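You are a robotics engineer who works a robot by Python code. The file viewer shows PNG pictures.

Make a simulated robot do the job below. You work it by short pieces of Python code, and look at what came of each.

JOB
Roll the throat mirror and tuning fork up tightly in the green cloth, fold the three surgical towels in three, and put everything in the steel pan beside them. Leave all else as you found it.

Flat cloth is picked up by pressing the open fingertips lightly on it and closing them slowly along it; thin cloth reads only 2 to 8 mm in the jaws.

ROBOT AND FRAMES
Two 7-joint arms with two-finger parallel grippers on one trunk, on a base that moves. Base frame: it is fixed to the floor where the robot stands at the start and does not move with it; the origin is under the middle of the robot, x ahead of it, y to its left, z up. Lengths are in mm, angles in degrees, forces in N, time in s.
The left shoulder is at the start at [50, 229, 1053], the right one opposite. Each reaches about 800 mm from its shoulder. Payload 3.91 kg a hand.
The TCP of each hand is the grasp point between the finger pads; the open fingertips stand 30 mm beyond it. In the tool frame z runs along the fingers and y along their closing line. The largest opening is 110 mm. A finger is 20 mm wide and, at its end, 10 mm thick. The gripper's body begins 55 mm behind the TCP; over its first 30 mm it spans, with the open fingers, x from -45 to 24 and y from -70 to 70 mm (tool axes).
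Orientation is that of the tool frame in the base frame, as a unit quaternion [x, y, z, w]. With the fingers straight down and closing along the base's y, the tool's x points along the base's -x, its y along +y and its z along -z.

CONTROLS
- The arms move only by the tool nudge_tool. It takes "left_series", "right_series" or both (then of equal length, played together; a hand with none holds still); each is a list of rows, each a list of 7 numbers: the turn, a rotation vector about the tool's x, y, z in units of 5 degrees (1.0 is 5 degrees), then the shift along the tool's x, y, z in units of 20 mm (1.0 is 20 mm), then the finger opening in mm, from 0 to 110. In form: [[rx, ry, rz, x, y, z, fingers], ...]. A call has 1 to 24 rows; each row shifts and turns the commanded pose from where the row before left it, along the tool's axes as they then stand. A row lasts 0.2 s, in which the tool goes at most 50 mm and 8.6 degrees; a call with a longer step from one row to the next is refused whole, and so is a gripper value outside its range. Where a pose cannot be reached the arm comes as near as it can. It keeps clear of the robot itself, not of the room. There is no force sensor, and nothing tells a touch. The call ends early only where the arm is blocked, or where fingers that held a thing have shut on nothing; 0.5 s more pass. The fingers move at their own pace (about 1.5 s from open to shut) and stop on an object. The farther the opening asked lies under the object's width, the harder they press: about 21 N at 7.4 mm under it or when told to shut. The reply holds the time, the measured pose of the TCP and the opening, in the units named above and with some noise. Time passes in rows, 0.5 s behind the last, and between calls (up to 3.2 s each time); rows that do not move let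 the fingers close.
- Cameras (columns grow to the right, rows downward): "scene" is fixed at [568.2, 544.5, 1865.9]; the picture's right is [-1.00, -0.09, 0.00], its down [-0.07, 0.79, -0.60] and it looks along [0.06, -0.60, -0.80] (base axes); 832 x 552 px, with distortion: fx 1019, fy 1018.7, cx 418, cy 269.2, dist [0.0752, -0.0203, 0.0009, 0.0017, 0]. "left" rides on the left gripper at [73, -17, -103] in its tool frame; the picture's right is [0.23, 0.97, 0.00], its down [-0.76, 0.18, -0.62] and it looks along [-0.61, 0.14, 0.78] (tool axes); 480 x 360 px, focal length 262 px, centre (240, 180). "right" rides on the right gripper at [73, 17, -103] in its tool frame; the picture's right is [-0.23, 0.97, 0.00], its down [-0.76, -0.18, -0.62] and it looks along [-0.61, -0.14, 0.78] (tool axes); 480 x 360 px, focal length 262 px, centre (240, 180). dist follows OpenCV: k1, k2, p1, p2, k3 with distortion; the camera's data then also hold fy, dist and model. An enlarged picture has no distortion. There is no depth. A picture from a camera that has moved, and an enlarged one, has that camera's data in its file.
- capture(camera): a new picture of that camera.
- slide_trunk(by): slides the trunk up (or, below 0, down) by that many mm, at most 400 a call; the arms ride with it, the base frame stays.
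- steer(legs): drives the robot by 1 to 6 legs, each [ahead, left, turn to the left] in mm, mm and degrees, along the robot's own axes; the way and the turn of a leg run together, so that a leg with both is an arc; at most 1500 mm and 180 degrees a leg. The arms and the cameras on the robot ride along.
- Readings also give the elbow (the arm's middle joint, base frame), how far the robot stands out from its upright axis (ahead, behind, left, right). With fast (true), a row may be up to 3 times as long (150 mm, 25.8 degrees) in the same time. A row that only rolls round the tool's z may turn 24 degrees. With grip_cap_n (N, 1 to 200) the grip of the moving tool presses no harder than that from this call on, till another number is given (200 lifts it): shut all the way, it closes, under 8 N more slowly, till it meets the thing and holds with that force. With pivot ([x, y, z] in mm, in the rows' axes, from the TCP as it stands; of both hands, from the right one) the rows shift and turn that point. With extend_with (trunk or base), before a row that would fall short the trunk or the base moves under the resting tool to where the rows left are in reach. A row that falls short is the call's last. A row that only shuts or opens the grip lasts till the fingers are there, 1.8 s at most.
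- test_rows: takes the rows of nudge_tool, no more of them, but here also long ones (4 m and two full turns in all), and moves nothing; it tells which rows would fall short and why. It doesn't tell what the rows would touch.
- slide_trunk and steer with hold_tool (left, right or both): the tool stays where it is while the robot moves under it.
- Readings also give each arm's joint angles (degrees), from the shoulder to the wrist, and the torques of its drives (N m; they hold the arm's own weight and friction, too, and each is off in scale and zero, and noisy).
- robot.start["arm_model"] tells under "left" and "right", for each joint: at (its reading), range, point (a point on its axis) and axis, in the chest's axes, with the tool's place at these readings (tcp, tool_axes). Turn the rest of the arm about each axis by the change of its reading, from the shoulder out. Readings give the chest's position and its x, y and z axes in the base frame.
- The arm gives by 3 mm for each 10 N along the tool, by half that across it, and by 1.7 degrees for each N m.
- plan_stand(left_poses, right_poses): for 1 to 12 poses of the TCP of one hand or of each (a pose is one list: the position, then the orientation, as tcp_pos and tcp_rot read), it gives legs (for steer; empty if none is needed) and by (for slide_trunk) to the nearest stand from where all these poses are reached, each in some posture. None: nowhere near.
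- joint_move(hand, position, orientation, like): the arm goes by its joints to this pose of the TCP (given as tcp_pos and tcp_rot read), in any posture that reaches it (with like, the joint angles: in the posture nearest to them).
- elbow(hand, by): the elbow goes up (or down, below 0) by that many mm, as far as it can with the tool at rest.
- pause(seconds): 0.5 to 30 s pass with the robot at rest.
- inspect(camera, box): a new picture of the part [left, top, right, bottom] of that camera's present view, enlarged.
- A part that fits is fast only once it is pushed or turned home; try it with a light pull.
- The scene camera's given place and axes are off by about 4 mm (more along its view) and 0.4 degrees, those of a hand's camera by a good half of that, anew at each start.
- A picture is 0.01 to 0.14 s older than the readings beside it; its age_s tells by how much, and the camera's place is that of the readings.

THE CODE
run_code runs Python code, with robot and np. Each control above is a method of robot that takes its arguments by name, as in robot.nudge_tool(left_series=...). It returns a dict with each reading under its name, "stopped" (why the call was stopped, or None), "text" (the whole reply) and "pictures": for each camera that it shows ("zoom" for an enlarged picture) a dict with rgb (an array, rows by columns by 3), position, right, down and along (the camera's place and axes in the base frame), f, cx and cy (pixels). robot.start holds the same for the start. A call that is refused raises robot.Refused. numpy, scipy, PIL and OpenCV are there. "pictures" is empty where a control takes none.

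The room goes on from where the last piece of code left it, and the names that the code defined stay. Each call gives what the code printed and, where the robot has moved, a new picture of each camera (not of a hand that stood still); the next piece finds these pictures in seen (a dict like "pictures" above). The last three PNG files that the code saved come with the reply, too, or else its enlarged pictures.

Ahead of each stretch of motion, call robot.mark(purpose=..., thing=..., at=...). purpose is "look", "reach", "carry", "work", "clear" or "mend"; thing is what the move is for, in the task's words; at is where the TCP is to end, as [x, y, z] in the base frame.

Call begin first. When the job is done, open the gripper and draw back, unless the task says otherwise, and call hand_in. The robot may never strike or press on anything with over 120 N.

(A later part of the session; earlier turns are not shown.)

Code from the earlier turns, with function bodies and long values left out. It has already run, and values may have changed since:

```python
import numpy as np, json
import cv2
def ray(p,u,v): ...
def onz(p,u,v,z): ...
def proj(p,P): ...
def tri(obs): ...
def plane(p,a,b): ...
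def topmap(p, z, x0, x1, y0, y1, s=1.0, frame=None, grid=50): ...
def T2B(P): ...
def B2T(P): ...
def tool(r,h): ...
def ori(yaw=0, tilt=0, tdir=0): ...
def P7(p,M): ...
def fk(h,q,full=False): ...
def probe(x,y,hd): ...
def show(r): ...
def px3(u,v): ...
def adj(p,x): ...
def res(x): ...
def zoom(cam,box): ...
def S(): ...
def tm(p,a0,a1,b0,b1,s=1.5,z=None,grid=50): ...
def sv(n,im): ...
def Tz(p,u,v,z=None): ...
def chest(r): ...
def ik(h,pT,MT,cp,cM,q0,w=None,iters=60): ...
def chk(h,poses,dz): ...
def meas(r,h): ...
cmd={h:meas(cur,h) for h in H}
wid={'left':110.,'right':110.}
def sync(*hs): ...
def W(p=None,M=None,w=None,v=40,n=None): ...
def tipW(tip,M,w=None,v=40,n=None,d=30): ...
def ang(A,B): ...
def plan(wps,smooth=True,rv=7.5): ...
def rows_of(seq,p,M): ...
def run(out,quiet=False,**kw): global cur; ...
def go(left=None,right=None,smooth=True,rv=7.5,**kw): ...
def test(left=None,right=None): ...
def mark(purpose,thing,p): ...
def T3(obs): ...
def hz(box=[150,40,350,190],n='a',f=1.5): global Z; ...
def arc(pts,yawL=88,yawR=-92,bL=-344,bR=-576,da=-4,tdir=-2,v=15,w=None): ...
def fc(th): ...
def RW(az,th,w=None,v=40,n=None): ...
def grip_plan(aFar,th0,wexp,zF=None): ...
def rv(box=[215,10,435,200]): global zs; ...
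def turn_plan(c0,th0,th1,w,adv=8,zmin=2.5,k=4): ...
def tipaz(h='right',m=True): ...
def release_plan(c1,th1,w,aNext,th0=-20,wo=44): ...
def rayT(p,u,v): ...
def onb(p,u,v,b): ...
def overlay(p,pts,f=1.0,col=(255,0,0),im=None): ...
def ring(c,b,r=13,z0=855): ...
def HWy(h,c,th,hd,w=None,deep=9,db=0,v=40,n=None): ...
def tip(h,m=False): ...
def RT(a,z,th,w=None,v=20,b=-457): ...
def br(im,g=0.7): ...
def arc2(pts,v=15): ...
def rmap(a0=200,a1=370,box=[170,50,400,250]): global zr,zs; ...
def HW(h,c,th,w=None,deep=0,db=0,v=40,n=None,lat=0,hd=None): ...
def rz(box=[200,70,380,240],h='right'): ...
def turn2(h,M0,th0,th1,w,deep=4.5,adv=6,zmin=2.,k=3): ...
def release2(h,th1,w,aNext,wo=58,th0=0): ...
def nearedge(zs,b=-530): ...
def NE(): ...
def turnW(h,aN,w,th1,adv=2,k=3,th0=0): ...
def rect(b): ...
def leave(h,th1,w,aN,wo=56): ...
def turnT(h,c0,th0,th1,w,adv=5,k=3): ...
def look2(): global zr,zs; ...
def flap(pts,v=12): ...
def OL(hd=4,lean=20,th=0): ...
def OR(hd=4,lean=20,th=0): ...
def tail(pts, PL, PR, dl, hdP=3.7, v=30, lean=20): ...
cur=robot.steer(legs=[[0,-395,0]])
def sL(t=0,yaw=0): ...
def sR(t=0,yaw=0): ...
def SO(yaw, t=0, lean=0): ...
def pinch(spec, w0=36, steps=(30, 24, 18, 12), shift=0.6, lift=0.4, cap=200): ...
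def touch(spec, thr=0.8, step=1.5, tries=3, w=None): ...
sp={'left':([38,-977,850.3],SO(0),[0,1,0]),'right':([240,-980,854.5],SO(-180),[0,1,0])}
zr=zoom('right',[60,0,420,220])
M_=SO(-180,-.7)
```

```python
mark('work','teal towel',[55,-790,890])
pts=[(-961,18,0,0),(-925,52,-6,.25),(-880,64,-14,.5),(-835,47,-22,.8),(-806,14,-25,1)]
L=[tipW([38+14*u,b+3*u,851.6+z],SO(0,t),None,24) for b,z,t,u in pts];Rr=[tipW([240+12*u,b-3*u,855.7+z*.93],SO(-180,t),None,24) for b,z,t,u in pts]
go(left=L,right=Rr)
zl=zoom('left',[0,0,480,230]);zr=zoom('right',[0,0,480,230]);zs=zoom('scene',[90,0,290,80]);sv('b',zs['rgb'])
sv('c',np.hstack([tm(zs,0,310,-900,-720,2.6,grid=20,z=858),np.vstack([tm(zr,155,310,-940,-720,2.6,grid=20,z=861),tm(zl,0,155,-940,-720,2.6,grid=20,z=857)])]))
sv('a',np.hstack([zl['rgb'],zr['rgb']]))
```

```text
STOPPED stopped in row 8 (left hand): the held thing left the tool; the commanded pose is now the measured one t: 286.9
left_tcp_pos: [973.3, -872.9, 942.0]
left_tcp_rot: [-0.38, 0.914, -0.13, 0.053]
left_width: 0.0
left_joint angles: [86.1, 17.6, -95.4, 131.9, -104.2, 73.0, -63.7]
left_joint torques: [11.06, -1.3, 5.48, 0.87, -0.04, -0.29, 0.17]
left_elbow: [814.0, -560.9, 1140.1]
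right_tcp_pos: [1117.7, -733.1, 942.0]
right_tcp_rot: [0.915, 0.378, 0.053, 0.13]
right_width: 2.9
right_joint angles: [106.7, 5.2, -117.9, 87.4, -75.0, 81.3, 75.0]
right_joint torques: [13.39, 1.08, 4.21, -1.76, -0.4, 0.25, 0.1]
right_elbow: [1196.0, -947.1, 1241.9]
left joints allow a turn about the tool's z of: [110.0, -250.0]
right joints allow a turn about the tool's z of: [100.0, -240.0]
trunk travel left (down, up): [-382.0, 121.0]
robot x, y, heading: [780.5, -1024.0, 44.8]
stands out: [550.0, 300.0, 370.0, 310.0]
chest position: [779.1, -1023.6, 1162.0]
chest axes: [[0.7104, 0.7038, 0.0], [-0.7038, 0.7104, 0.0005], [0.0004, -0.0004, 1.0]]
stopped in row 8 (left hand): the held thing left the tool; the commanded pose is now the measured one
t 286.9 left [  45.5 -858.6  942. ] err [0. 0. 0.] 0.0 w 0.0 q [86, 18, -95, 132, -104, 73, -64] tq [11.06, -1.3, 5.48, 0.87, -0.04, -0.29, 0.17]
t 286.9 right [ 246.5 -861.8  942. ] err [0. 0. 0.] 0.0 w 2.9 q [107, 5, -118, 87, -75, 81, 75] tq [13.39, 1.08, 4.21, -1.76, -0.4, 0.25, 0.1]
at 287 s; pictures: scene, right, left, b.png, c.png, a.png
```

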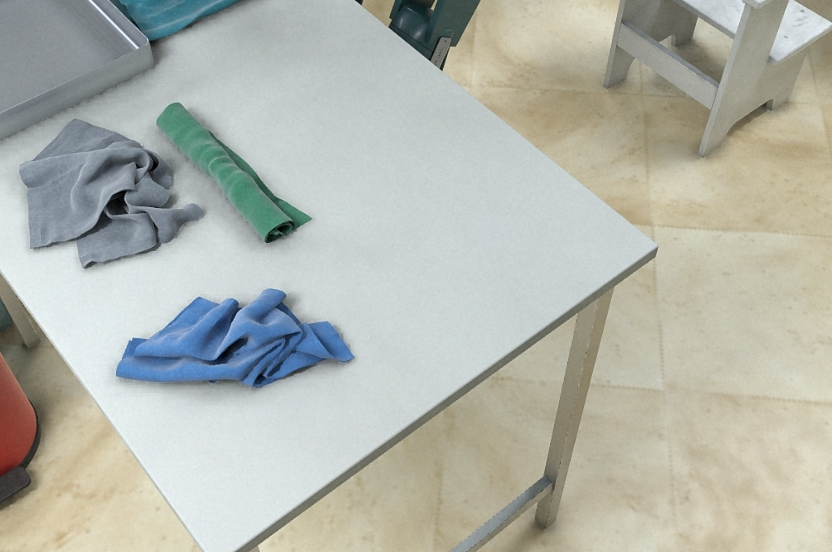

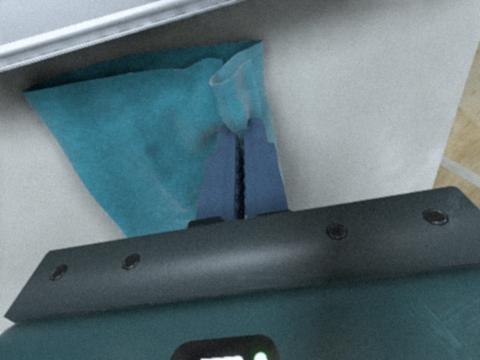

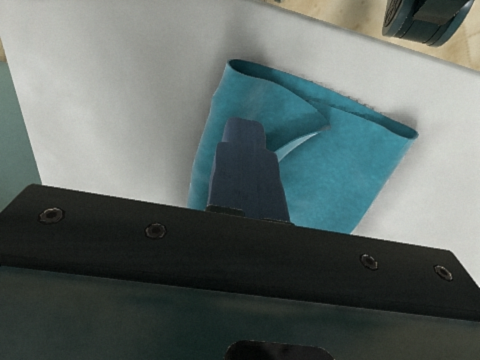

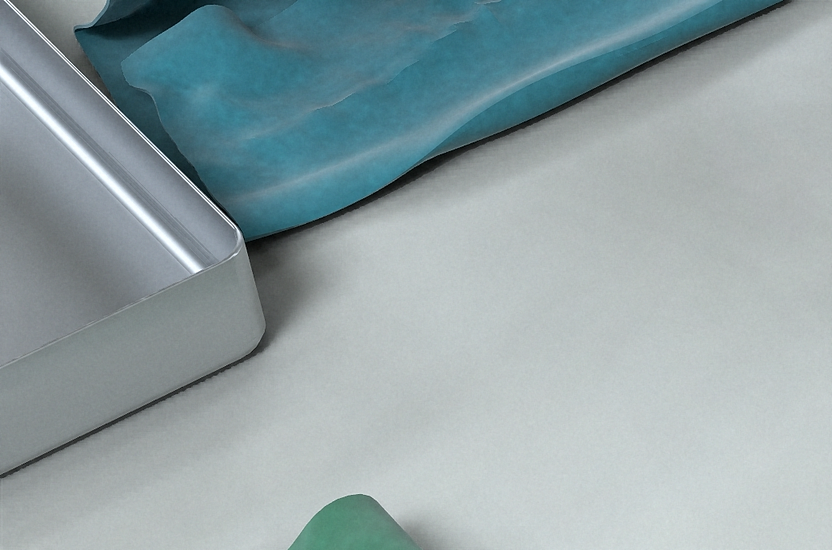

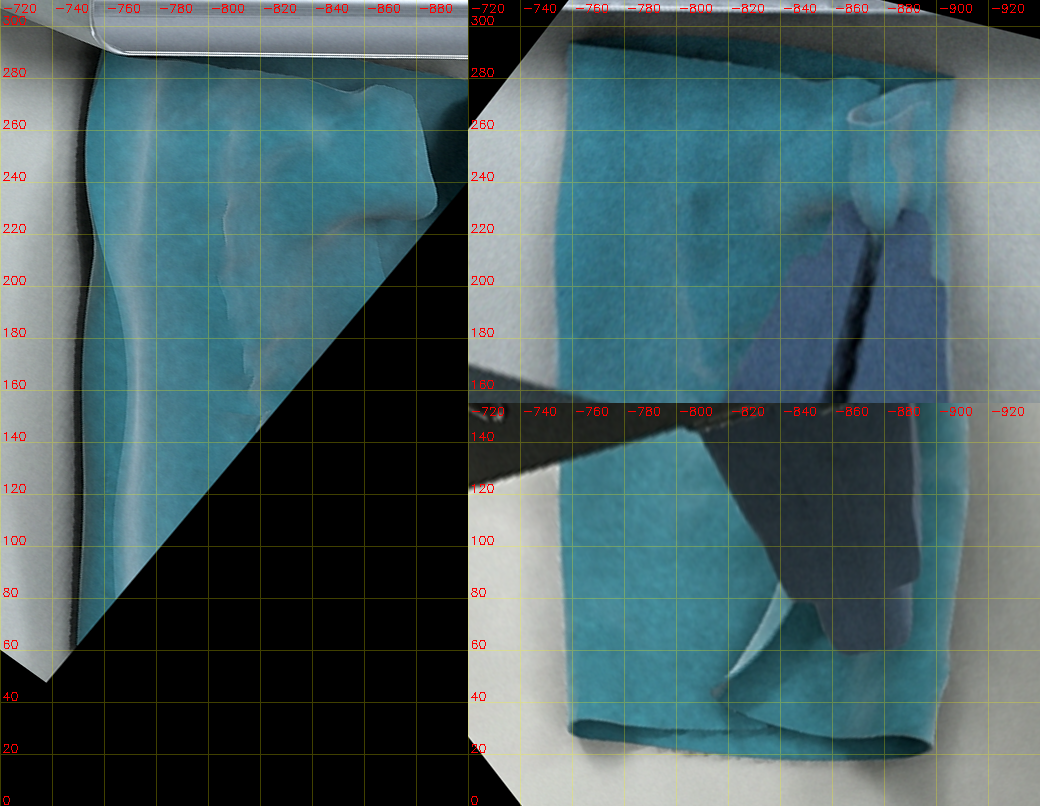

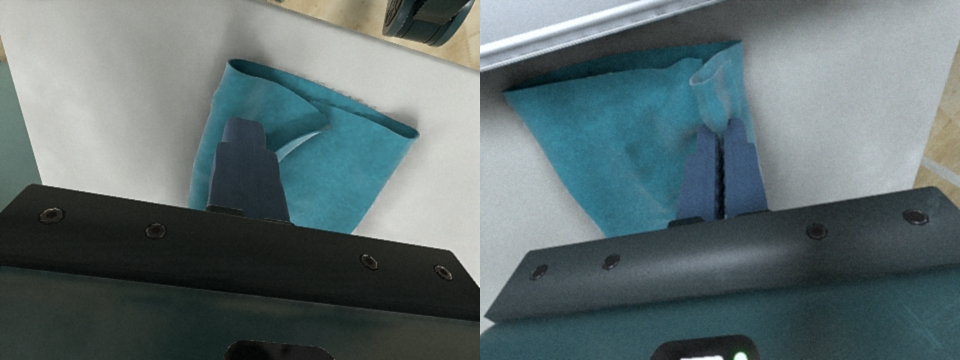

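```python
wid['left']=0
mark('mend','teal towel',[62,-843,918])
go(left=[tipW([60,-843,888],SO(0),36,v=12)])
zl=zoom('left',[90,0,400,220]);sv('a',np.hstack([tm(zl,0,130,-920,-740,4,grid=10,z=862),cv2.resize(zl['rgb'],(693,520))]))
```

```text
t 288.0 left [  60.5 -842.7  917.8] err [ 0.5  0.3 -0.2] 0.2 w 36.0 q [88, 11, -100, 123, -97, 82, -66] tq [11.6, -1.36, 5.61, 0.4, 0.09, -0.05, 0.1]
at 288 s; pictures: scene, left, a.png
```

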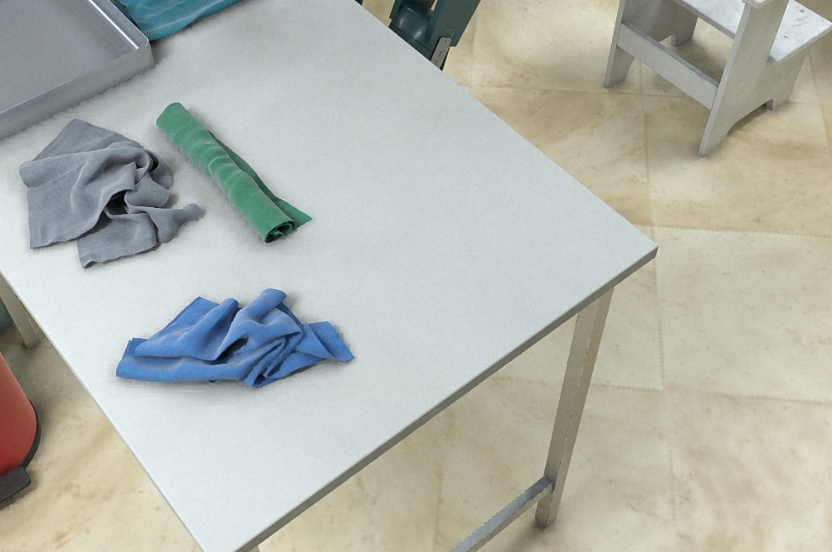

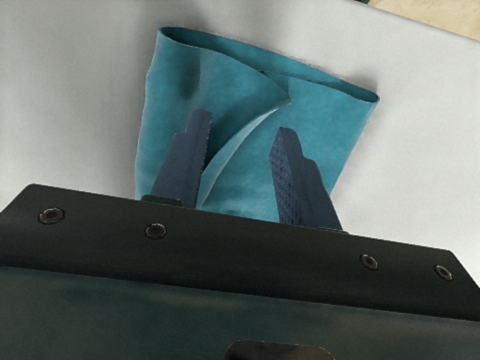

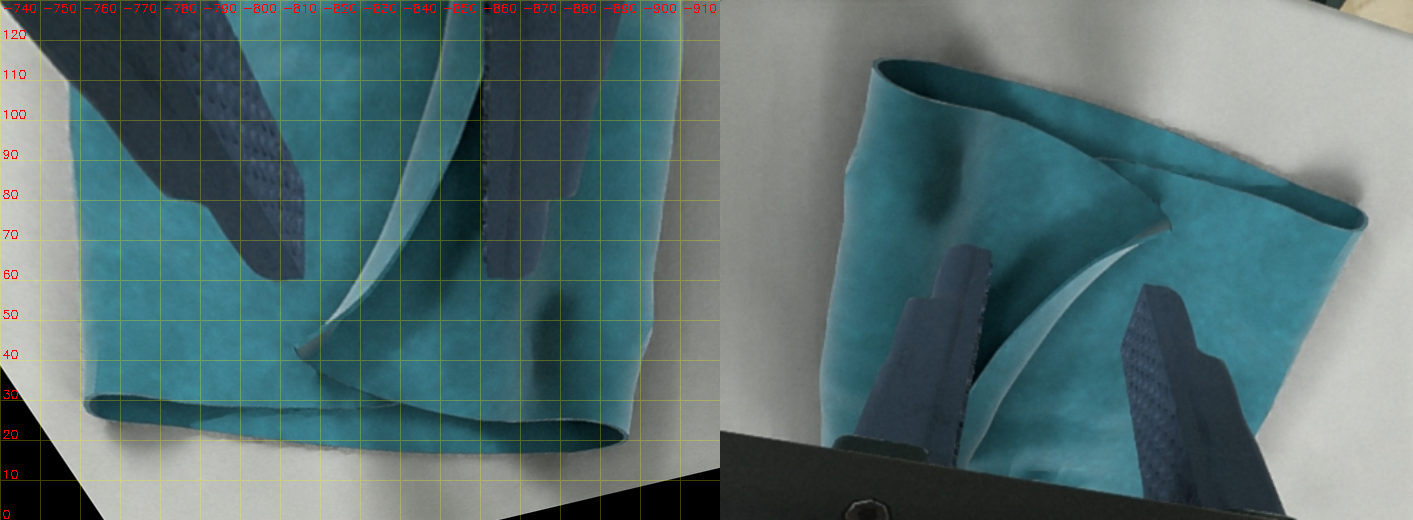

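```python
M_=SO(-22)
go(left=[tipW([59,-834,872],M_,28,v=12),tipW([59,-833,858],M_,v=8),W(w=0,n=1),W(n=1)])
hz([100,20,380,230])
```

```text
t 290.2 left [  59.  -833.   889.6] err [-0.   0.   1.6] 0.2 w 2.0 q [87, 12, -104, 124, -101, 79, -88] tq [10.23, -1.21, 4.7, 0.44, -0.08, -0.31, 0.11]
at 290 s; pictures: scene, left, a.png
```

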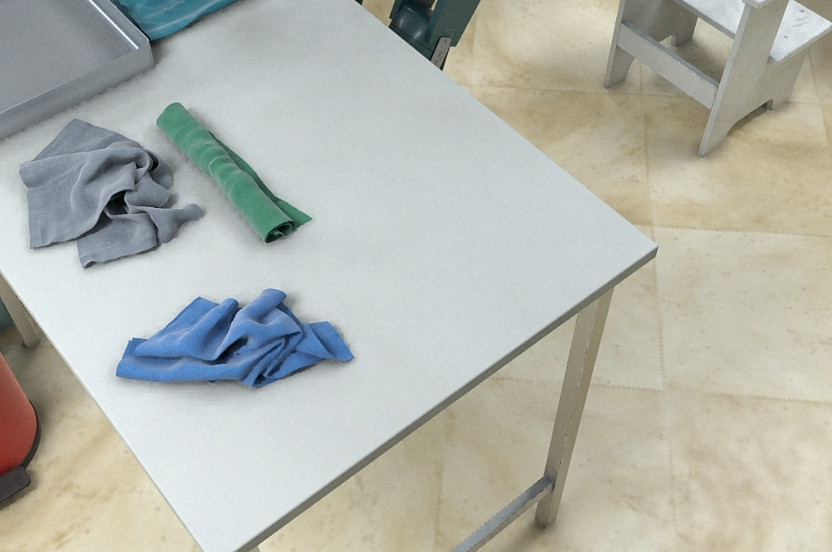

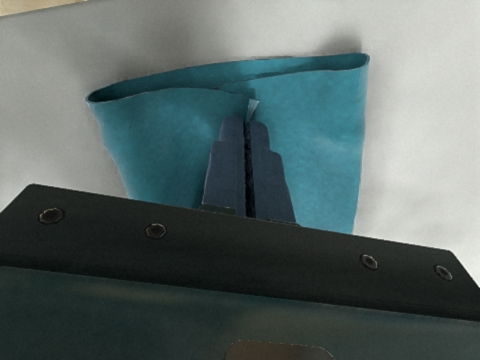

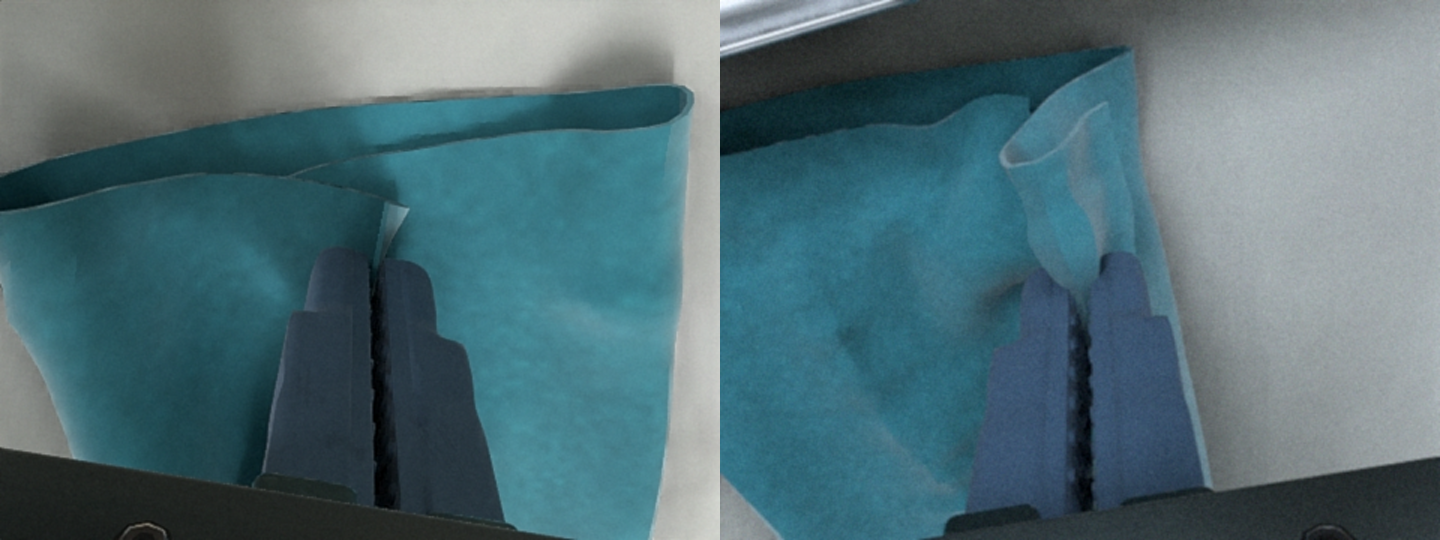

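```python
mark('work','teal towel',[52,-792,892])
go(left=[tipW([57,-826,877],SO(-15,-8),v=14),tipW([53,-800,880],SO(-5,-20),v=14),tipW([52,-781,866],SO(0,-28),v=12)],
   right=[tipW([249,-850,905],SO(-180,-20),v=14),tipW([252,-828,892],SO(-180,-24),v=14),tipW([254,-810,871],SO(-180,-26),v=12)])
zl=zoom('left',[0,0,480,230]);zr=zoom('right',[0,0,480,230]);zs=zoom('scene',[90,0,290,80]);sv('b',zs['rgb'])
sv('c',np.hstack([tm(zs,0,310,-900,-720,2.6,grid=20,z=862),np.vstack([tm(zr,155,310,-940,-720,2.6,grid=20,z=863),tm(zl,0,155,-940,-720,2.6,grid=20,z=859)])]))
sv('a',np.hstack([zl['rgb'],zr['rgb']]))
```

```text
t 292.3 left [  52.  -766.8  892.7] err [0.  0.1 0.2] 0.3 w 2.0 q [76, 48, -103, 142, -118, 55, -82] tq [7.98, -0.52, 4.04, 2.21, 0.05, -0.56, 0.1]
t 292.3 right [ 253.4 -796.7  898.2] err [-0.6  0.2  0.2] 0.2 w 2.9 q [97, -14, -120, 65, -76, 90, 73] tq [13.12, 1.53, 3.46, -2.24, -0.63, 0.39, 0.14]
at 292 s; pictures: scene, right, left, b.png, c.png, a.png
```

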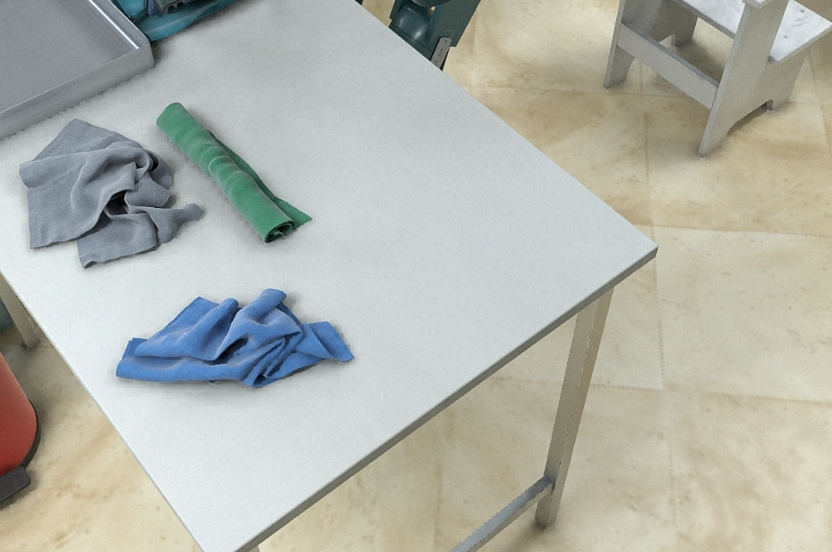

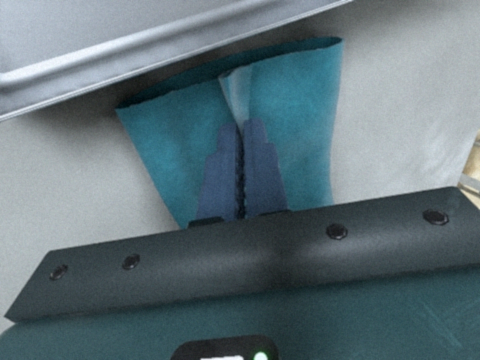

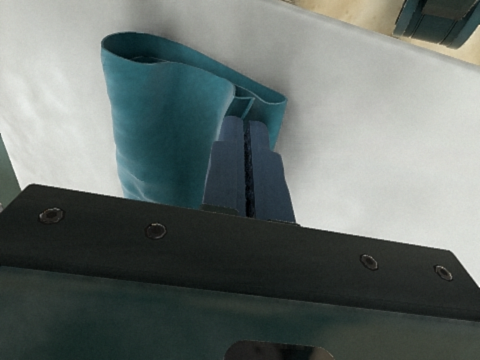

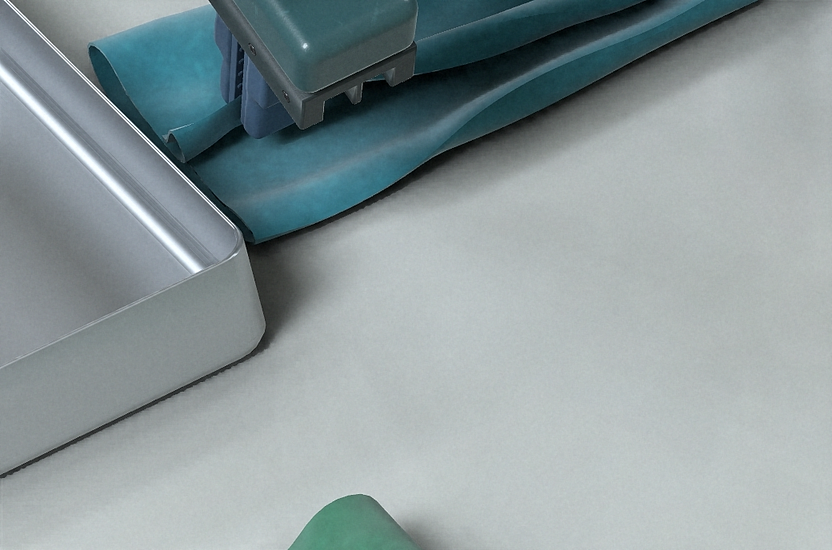

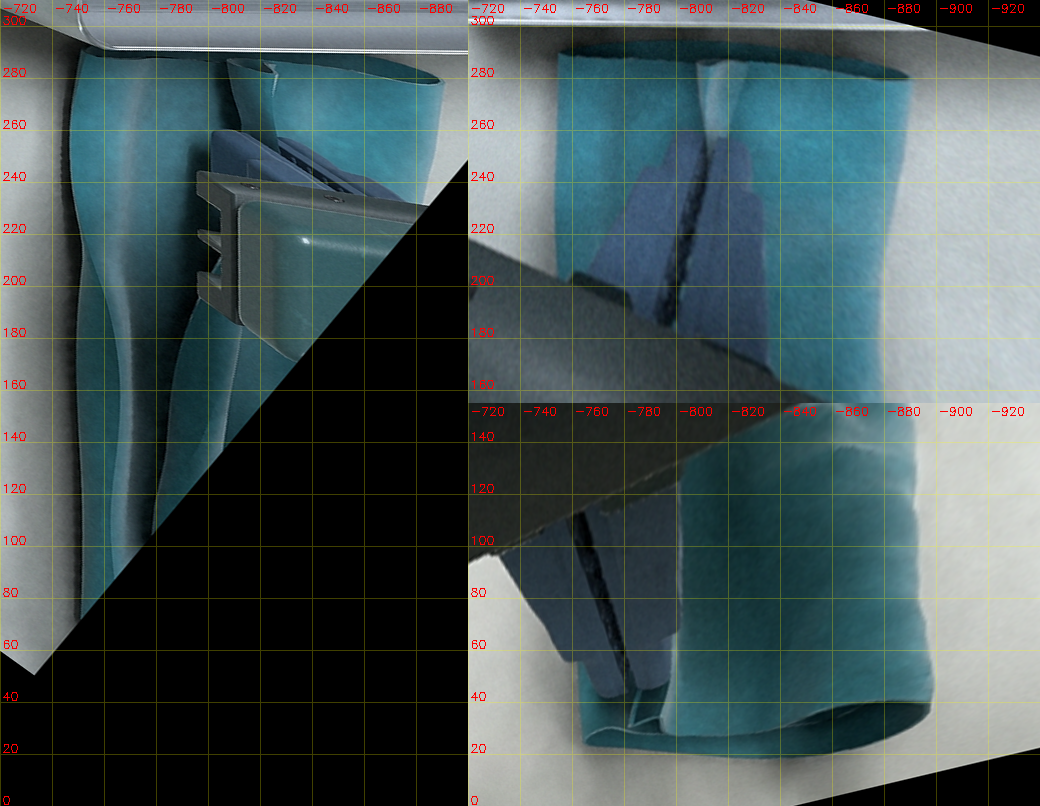

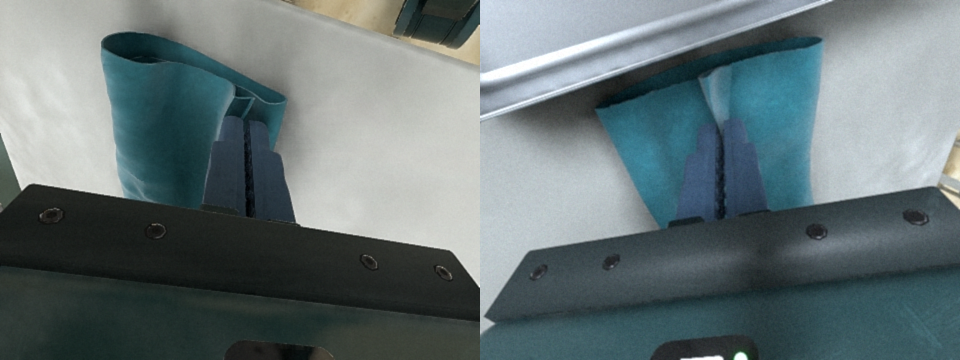

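```python
mark('clear','teal towel',[70,-840,915])
go(left=[tipW([52,-781,866],SO(0,-28),14,n=2),tipW([53,-776,888],SO(0,-20),v=14),tipW([66,-810,900],ori(45),66,v=30),tipW([80,-835,887],ori(90),v=20)],
   right=[tipW([254,-809,872],SO(-180,-26),16,n=2),tipW([253,-802,896],SO(-180,-20),v=14),tipW([244,-830,904],ori(-135),66,v=30),tipW([234,-852,891],ori(-90),v=20)],rv=8.4)
zl=zoom('left',[0,0,480,230]);zr=zoom('right',[0,0,480,230]);zs=zoom('scene',[90,0,290,80]);sv('b',zs['rgb'])
sv('c',np.hstack([tm(zs,0,310,-900,-720,2.6,grid=20,z=862),tm(zr,0,310,-940,-740,2.6,grid=20,z=864),tm(zl,0,310,-940,-740,2.6,grid=20,z=861)]))
sv('a',np.hstack([zl['rgb'],zr['rgb']]))
```

```text
t 296.2 left [  79.3 -834.9  917.1] err [-0.7  0.1  0.1] 0.2 w 66.3 q [82, 14, -95, 122, -100, 88, 18] tq [11.27, -0.71, 5.92, 0.84, -0.14, -0.2, 0.16]
t 296.2 right [ 233.7 -851.4  921. ] err [-0.3  0.6  0. ] 0.1 w 65.7 q [98, 16, -109, 96, -84, 73, -13] tq [13.16, -0.49, 5.44, -1.15, -0.15, 0.16, 0.05]
at 296 s; pictures: scene, right, left, b.png, c.png, a.png
```

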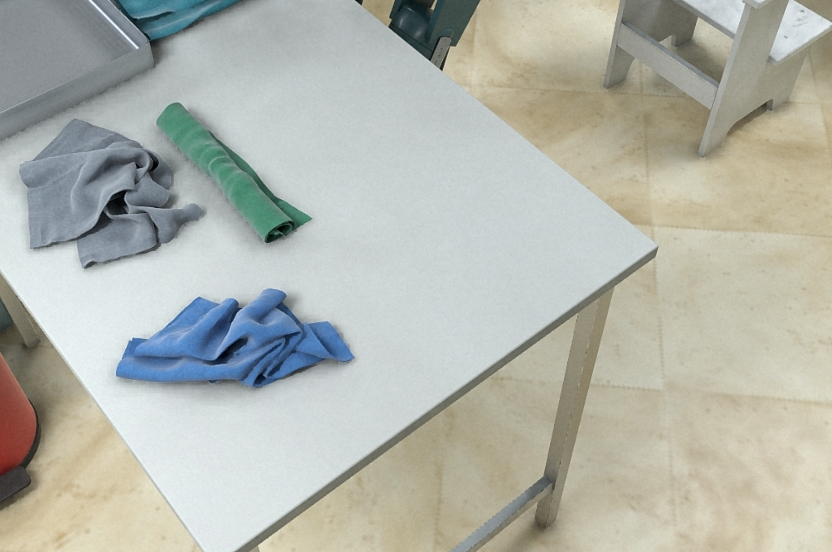

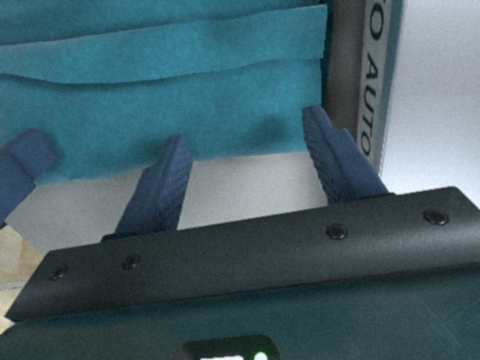

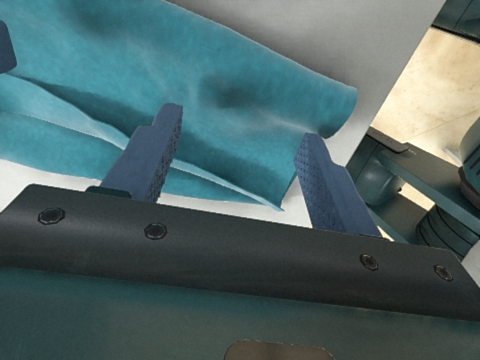

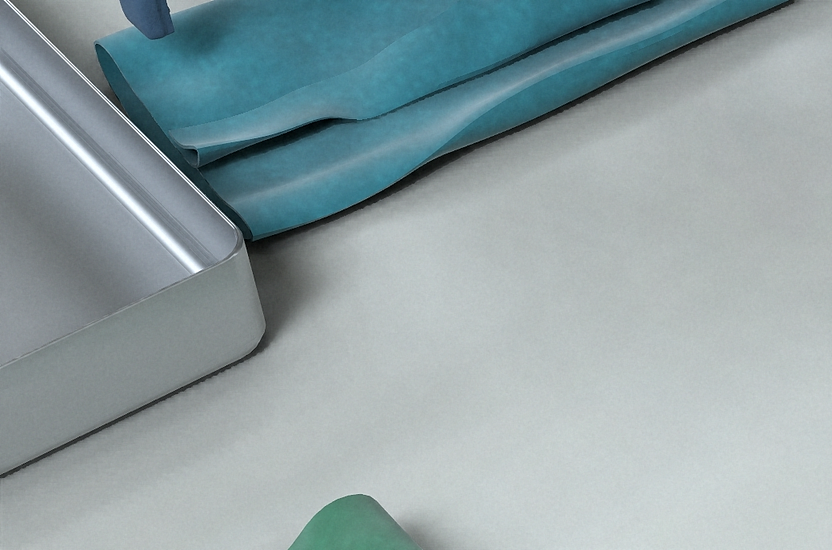

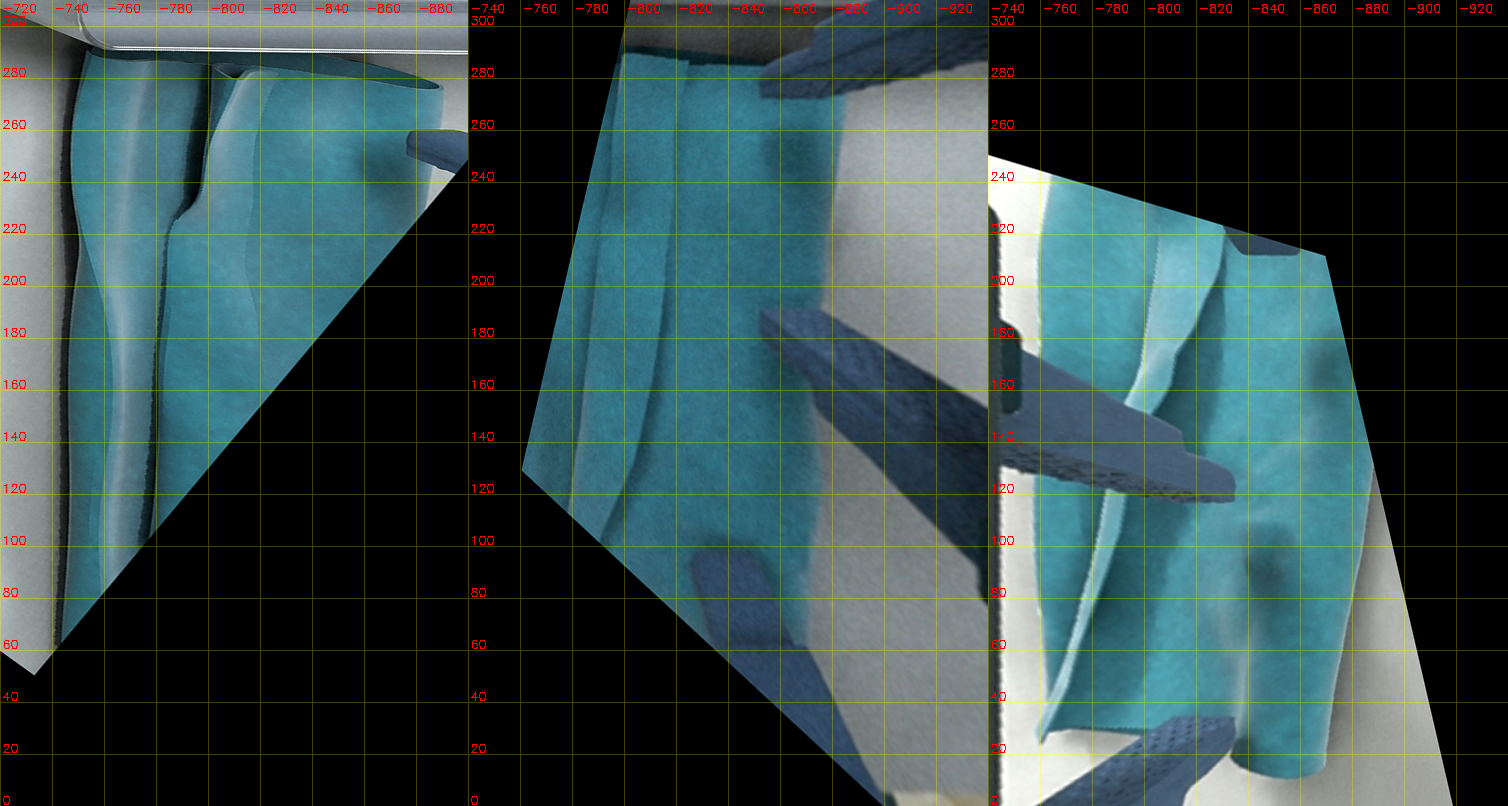

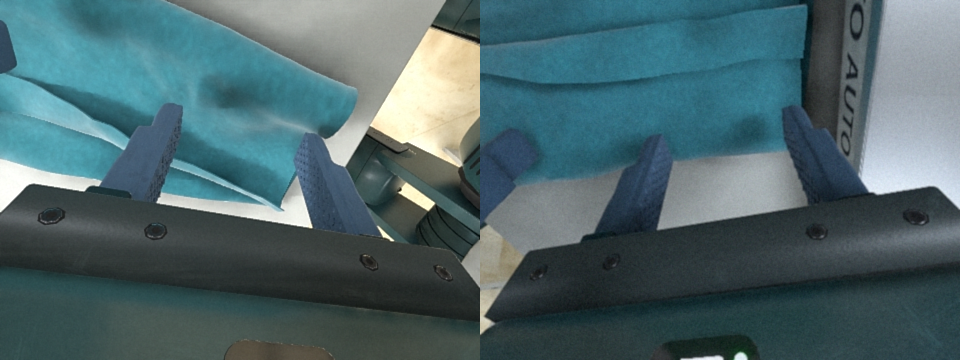

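```python
mark('work','teal towel',[85,-740,892])
L=[tipW([86,-822,861.5],ori(90),v=11),tipW([86,-785,860.8],ori(90),v=14),tipW([86,-750,861],ori(90),v=14),tipW([88,-735,890],ori(90),v=18)]
Rr=[tipW([236,-838,865],ori(-90),v=11),tipW([236,-795,864.5],ori(-90),v=14),tipW([236,-750,865],ori(-90),v=14),tipW([238,-735,894],ori(-90),v=18)]
go(left=L,right=Rr)
zl=zoom('left',[0,0,480,230]);zr=zoom('right',[0,0,480,230]);zs=zoom('scene',[90,0,290,80]);sv('b',zs['rgb'])
sv('c',np.hstack([tm(zs,0,310,-900,-720,2.6,grid=20,z=862),tm(zr,0,310,-920,-700,2.6,grid=20,z=864),tm(zl,0,310,-920,-700,2.6,grid=20,z=861)]))
sv('a',np.hstack([zl['rgb'],zr['rgb']]))
```

```text
t 299.3 left [  87.3 -734.4  920. ] err [-0.7  0.6 -0. ] 0.3 w 66.3 q [84, 36, -97, 134, -101, 86, 9] tq [10.84, -0.15, 5.3, 0.53, 0.06, -0.06, 0.08]
t 299.3 right [ 238.2 -734.1  923.9] err [ 0.2  0.9 -0.1] 0.1 w 65.7 q [94, -4, -105, 76, -82, 77, -12] tq [13.97, -0.23, 5.0, -0.77, -0.23, 0.09, 0.12]
at 299 s; pictures: scene, right, left, b.png, c.png, a.png
```

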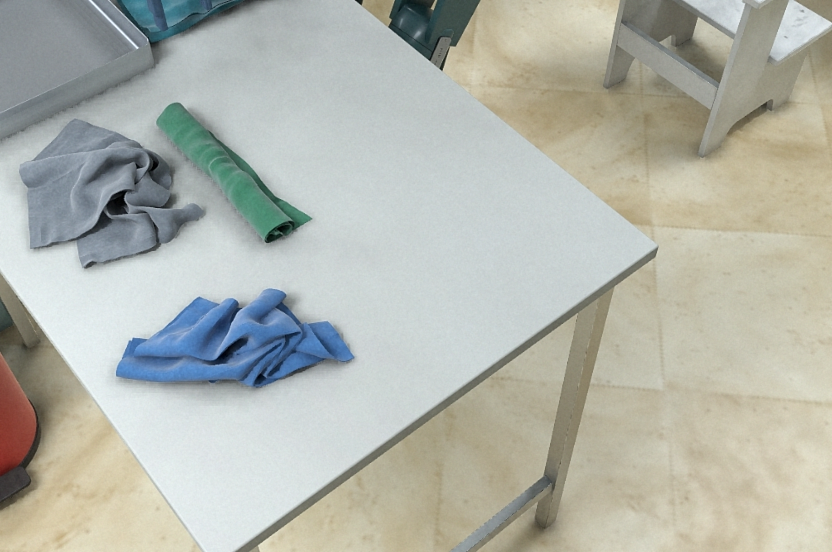

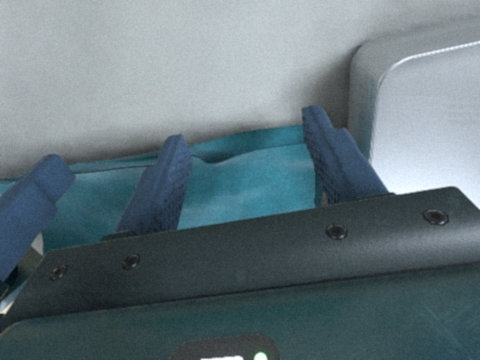

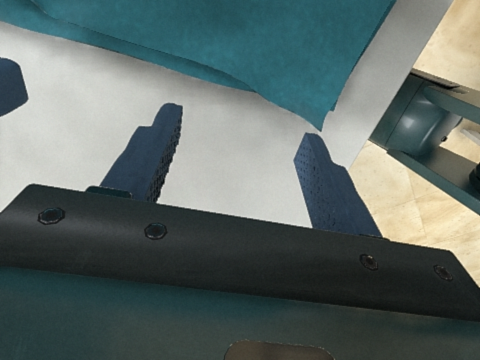

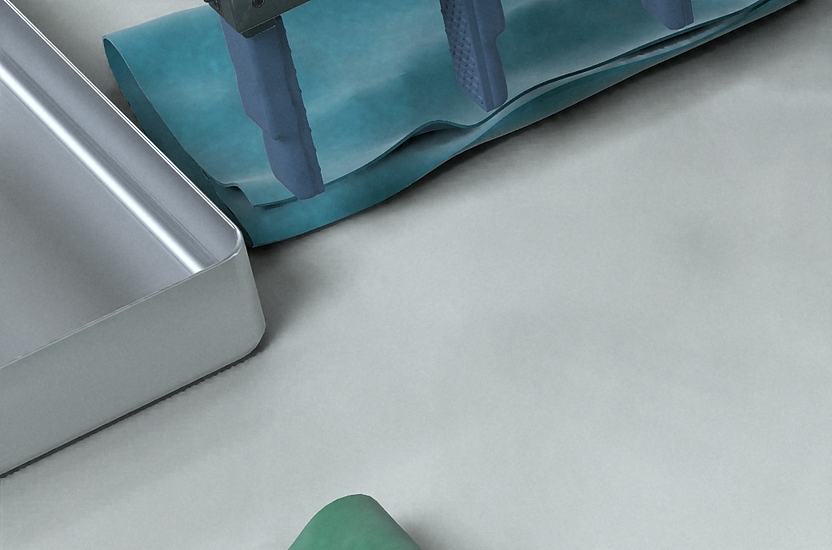

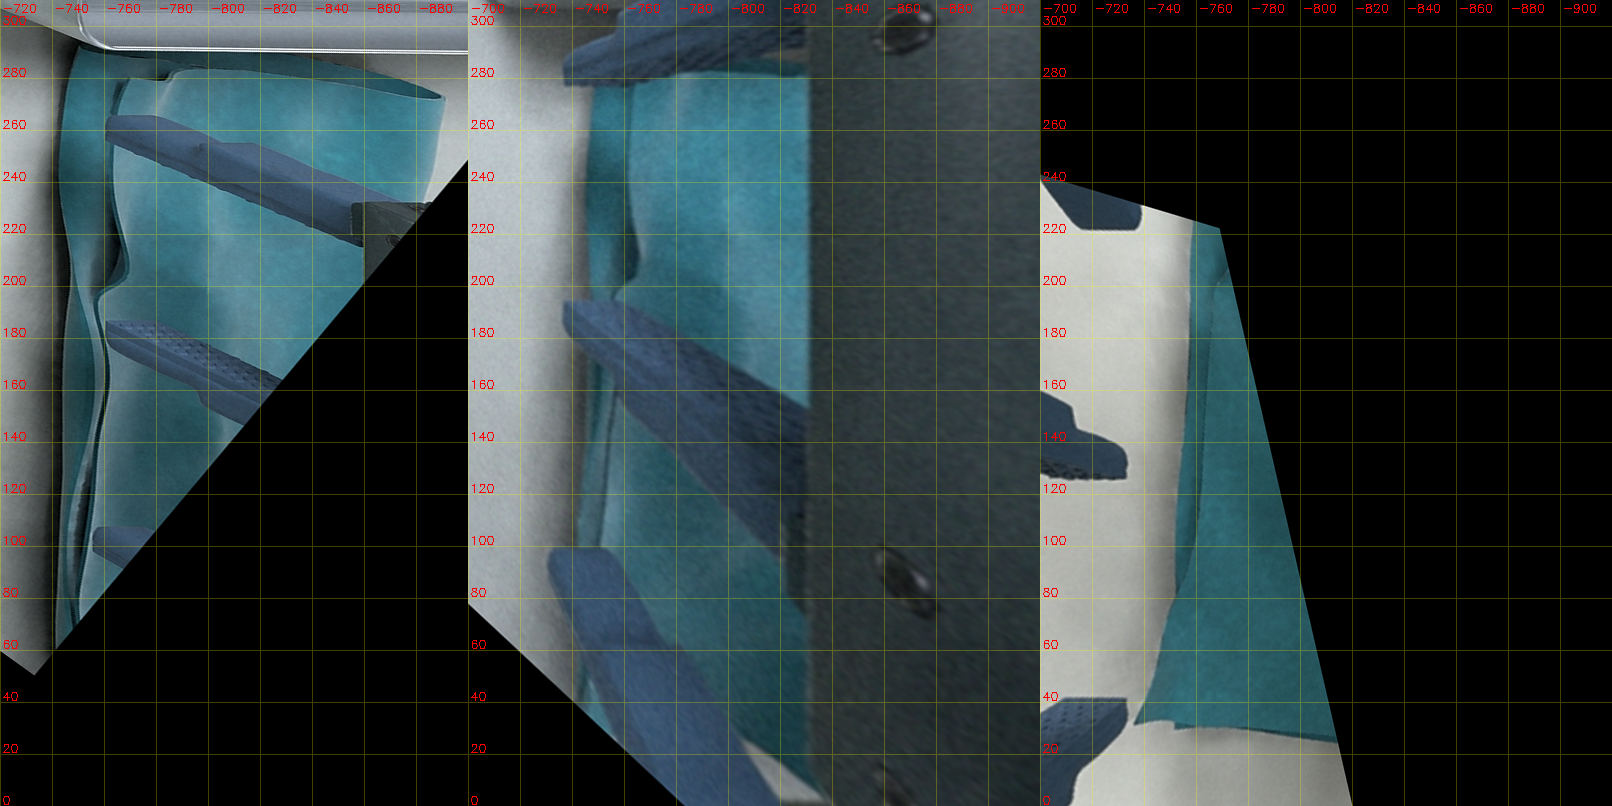

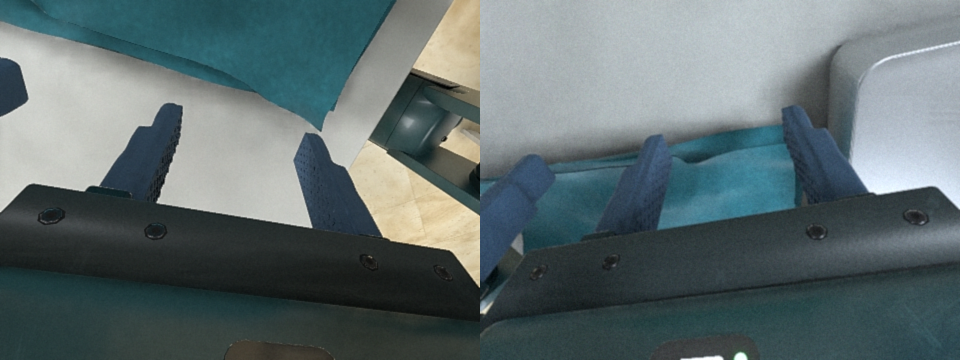

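```python
mark('reach','grey towel',[455,-655,925])
go(left=[tipW([105,-690,935],ori(80),40,v=40)],right=[tipW([255,-740,950],ori(-80),40,v=40)],quiet=True)
cur=robot.steer(legs=[[0,190,0]]);sync();show(cur)
Rr=[tipW([350,-640,950],ori(-45,8,0),40,v=45),tipW([463,-655,895],ori(0,17,0),v=35)]
L=[tipW([140,-420,970],ori(80),v=45),tipW([170,-350,1000],ori(80),v=35)]
test(L,Rr)
```

```text
t 302.7 stopped None
left [ 106.1 -499.4  965. ] z-axis [ 0.   -0.01 -1.  ] x-axis [-0.18 -0.98  0.01] w 40.3 q [90.4, 46.4, -92.6, 135.8, -91.6, 88.0, -10.5]
right [ 256.3 -550.2  980.3] z-axis [-0. -0. -1.] x-axis [-0.17  0.98 -0.  ] w 39.6 q [99.3, -3.3, -101.3, 73.0, -77.4, 81.6, -25.9]
base [-196.1 -637.2] 44.6 chest z 1164.6
every row is in reach
at 303 s; pictures: scene, right, left
```

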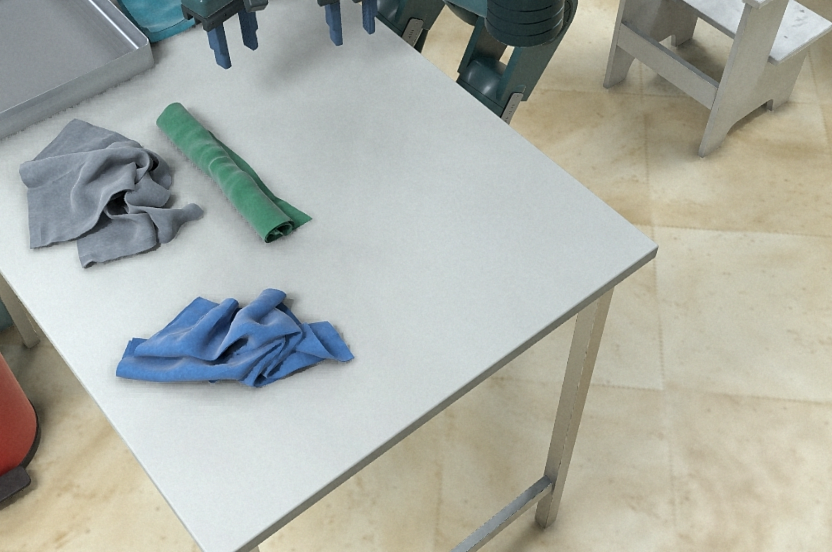

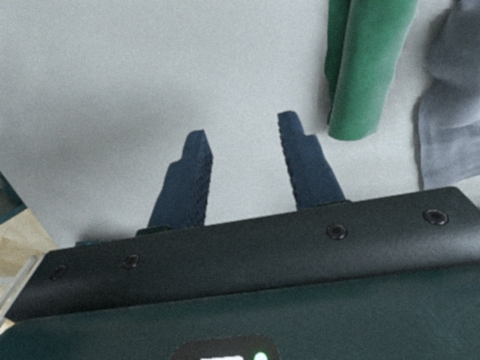

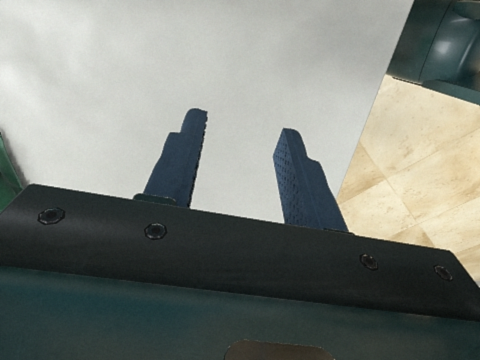

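```python
L=[tipW([110,-400,960],ori(80),v=45),tipW([110,-320,985],ori(70),v=35)]
go(left=L,right=Rr,rv=8.4)
zr=zoom('right',[60,0,420,230]);sv('b',cv2.resize(zr['rgb'],None,fx=2,fy=2,interpolation=cv2.INTER_CUBIC))
sv('a',tm(zr,400,560,-730,-560,5,grid=10,z=859))
```

```text
t 305.7 left [ 109.5 -321.1 1015.4] err [-0.5 -1.1  0.4] 0.3 w 40.3 q [94, 85, -85, 134, -83, 96, -59] tq [5.85, -1.07, 5.19, -1.11, 0.0, -0.09, 0.06]
t 305.7 right [ 454.5 -656.4  924.1] err [ 0.2 -1.4  0.4] 0.4 w 39.6 q [89, -3, -104, 38, -91, 67, -136] tq [16.83, 0.11, 2.88, -1.01, -0.38, -0.08, 0.12]
at 306 s; pictures: scene, right, left, b.png, a.png
```

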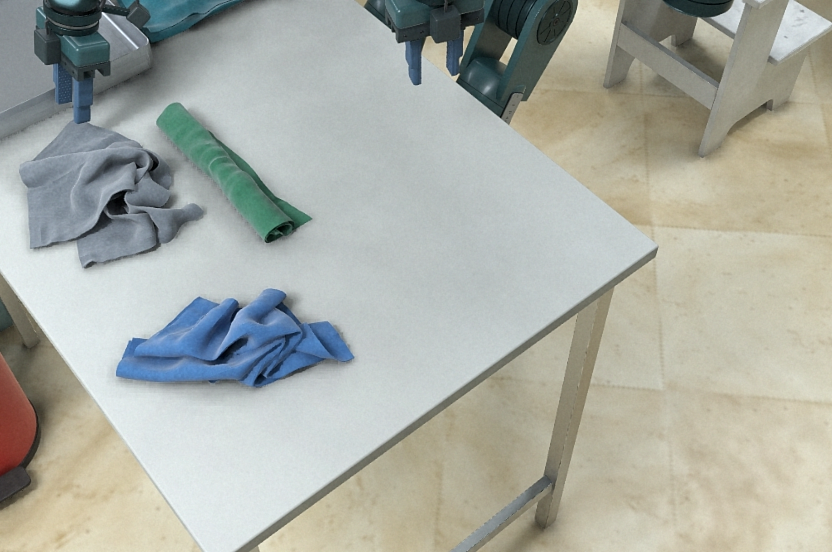

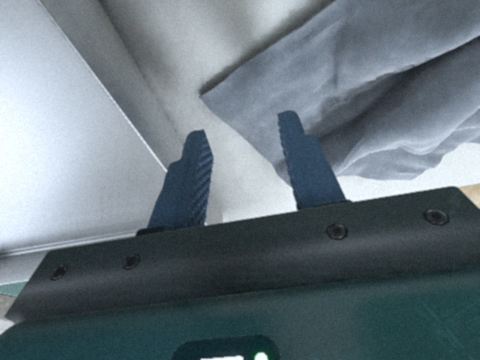

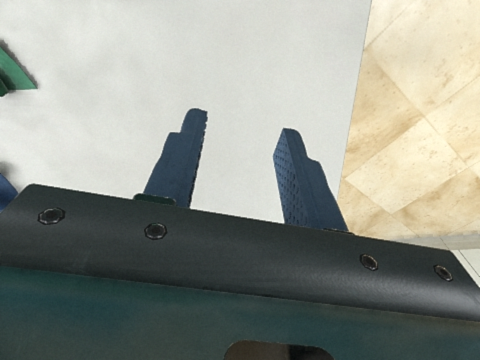

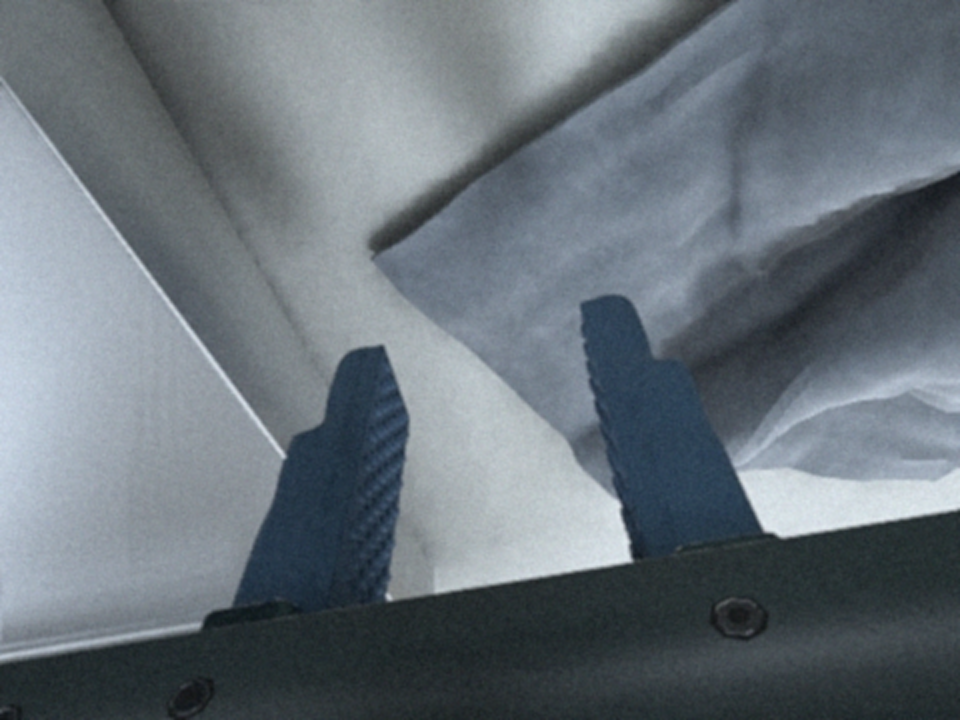

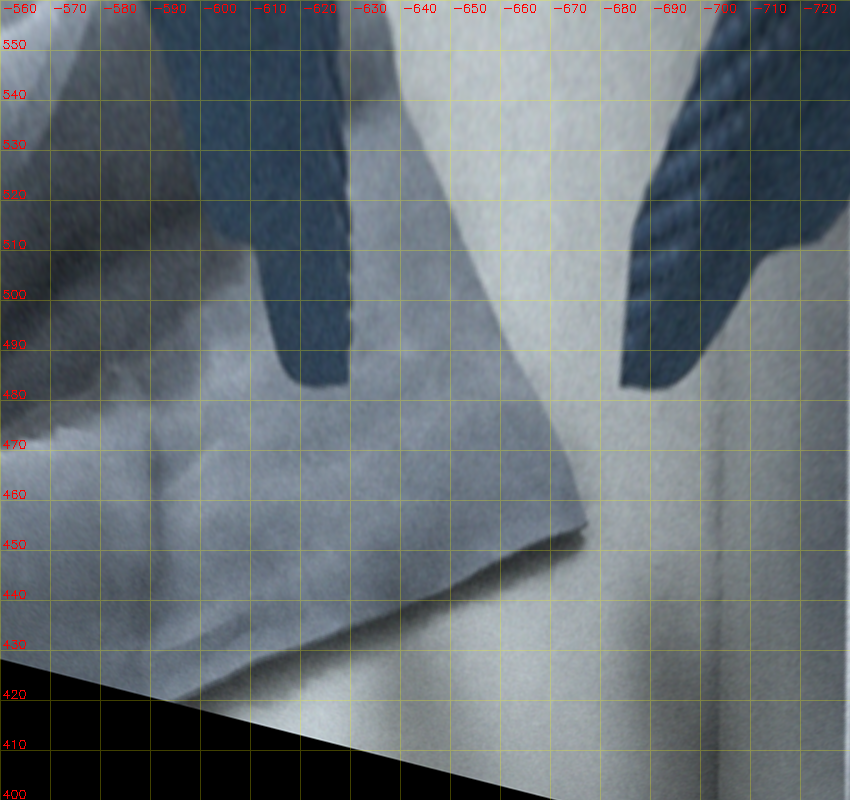

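```python
def pinch(spec,w0=36,steps=(27,18),shift=0,lift=.4,cap=200):
    out={}
    for h,(c,M,u) in spec.items():
        c=np.array(c,float);u=np.array(u,float)
        out[h]=[tipW(c+u*shift*(w0-w)/2,M,w,n=1) for w in steps]+[tipW(c+u*shift*(w0-4)/2+[0,0,lift],M,0,n=1),W(n=1)]
    return go(**out,grip_cap_n=cap)
M_=ori(15,16,15)
sp={'right':([463,-646,857],M_,[-.26,.97,0])}
if touch(sp,thr=1.5,w=36):
    pinch(sp,w0=36,steps=(28,20,12),shift=.3)
zr=zoom('right',[140,30,360,195]);sv('a',zr['rgb']);rv([0,60,200,200])
```

```text
give {'right': np.float64(2.7)} {'right': 857}
t 308.3 right [ 454.2 -645.2  888.2] err [ 0.4 -1.8  2. ] 0.3 w 2.9 q [84, -6, -102, 32, -90, 64, -156] tq [14.4, -1.47, 2.07, -0.38, -0.1, 0.04, 0.12]
at 308 s; pictures: scene, right, a.png, b.png
```

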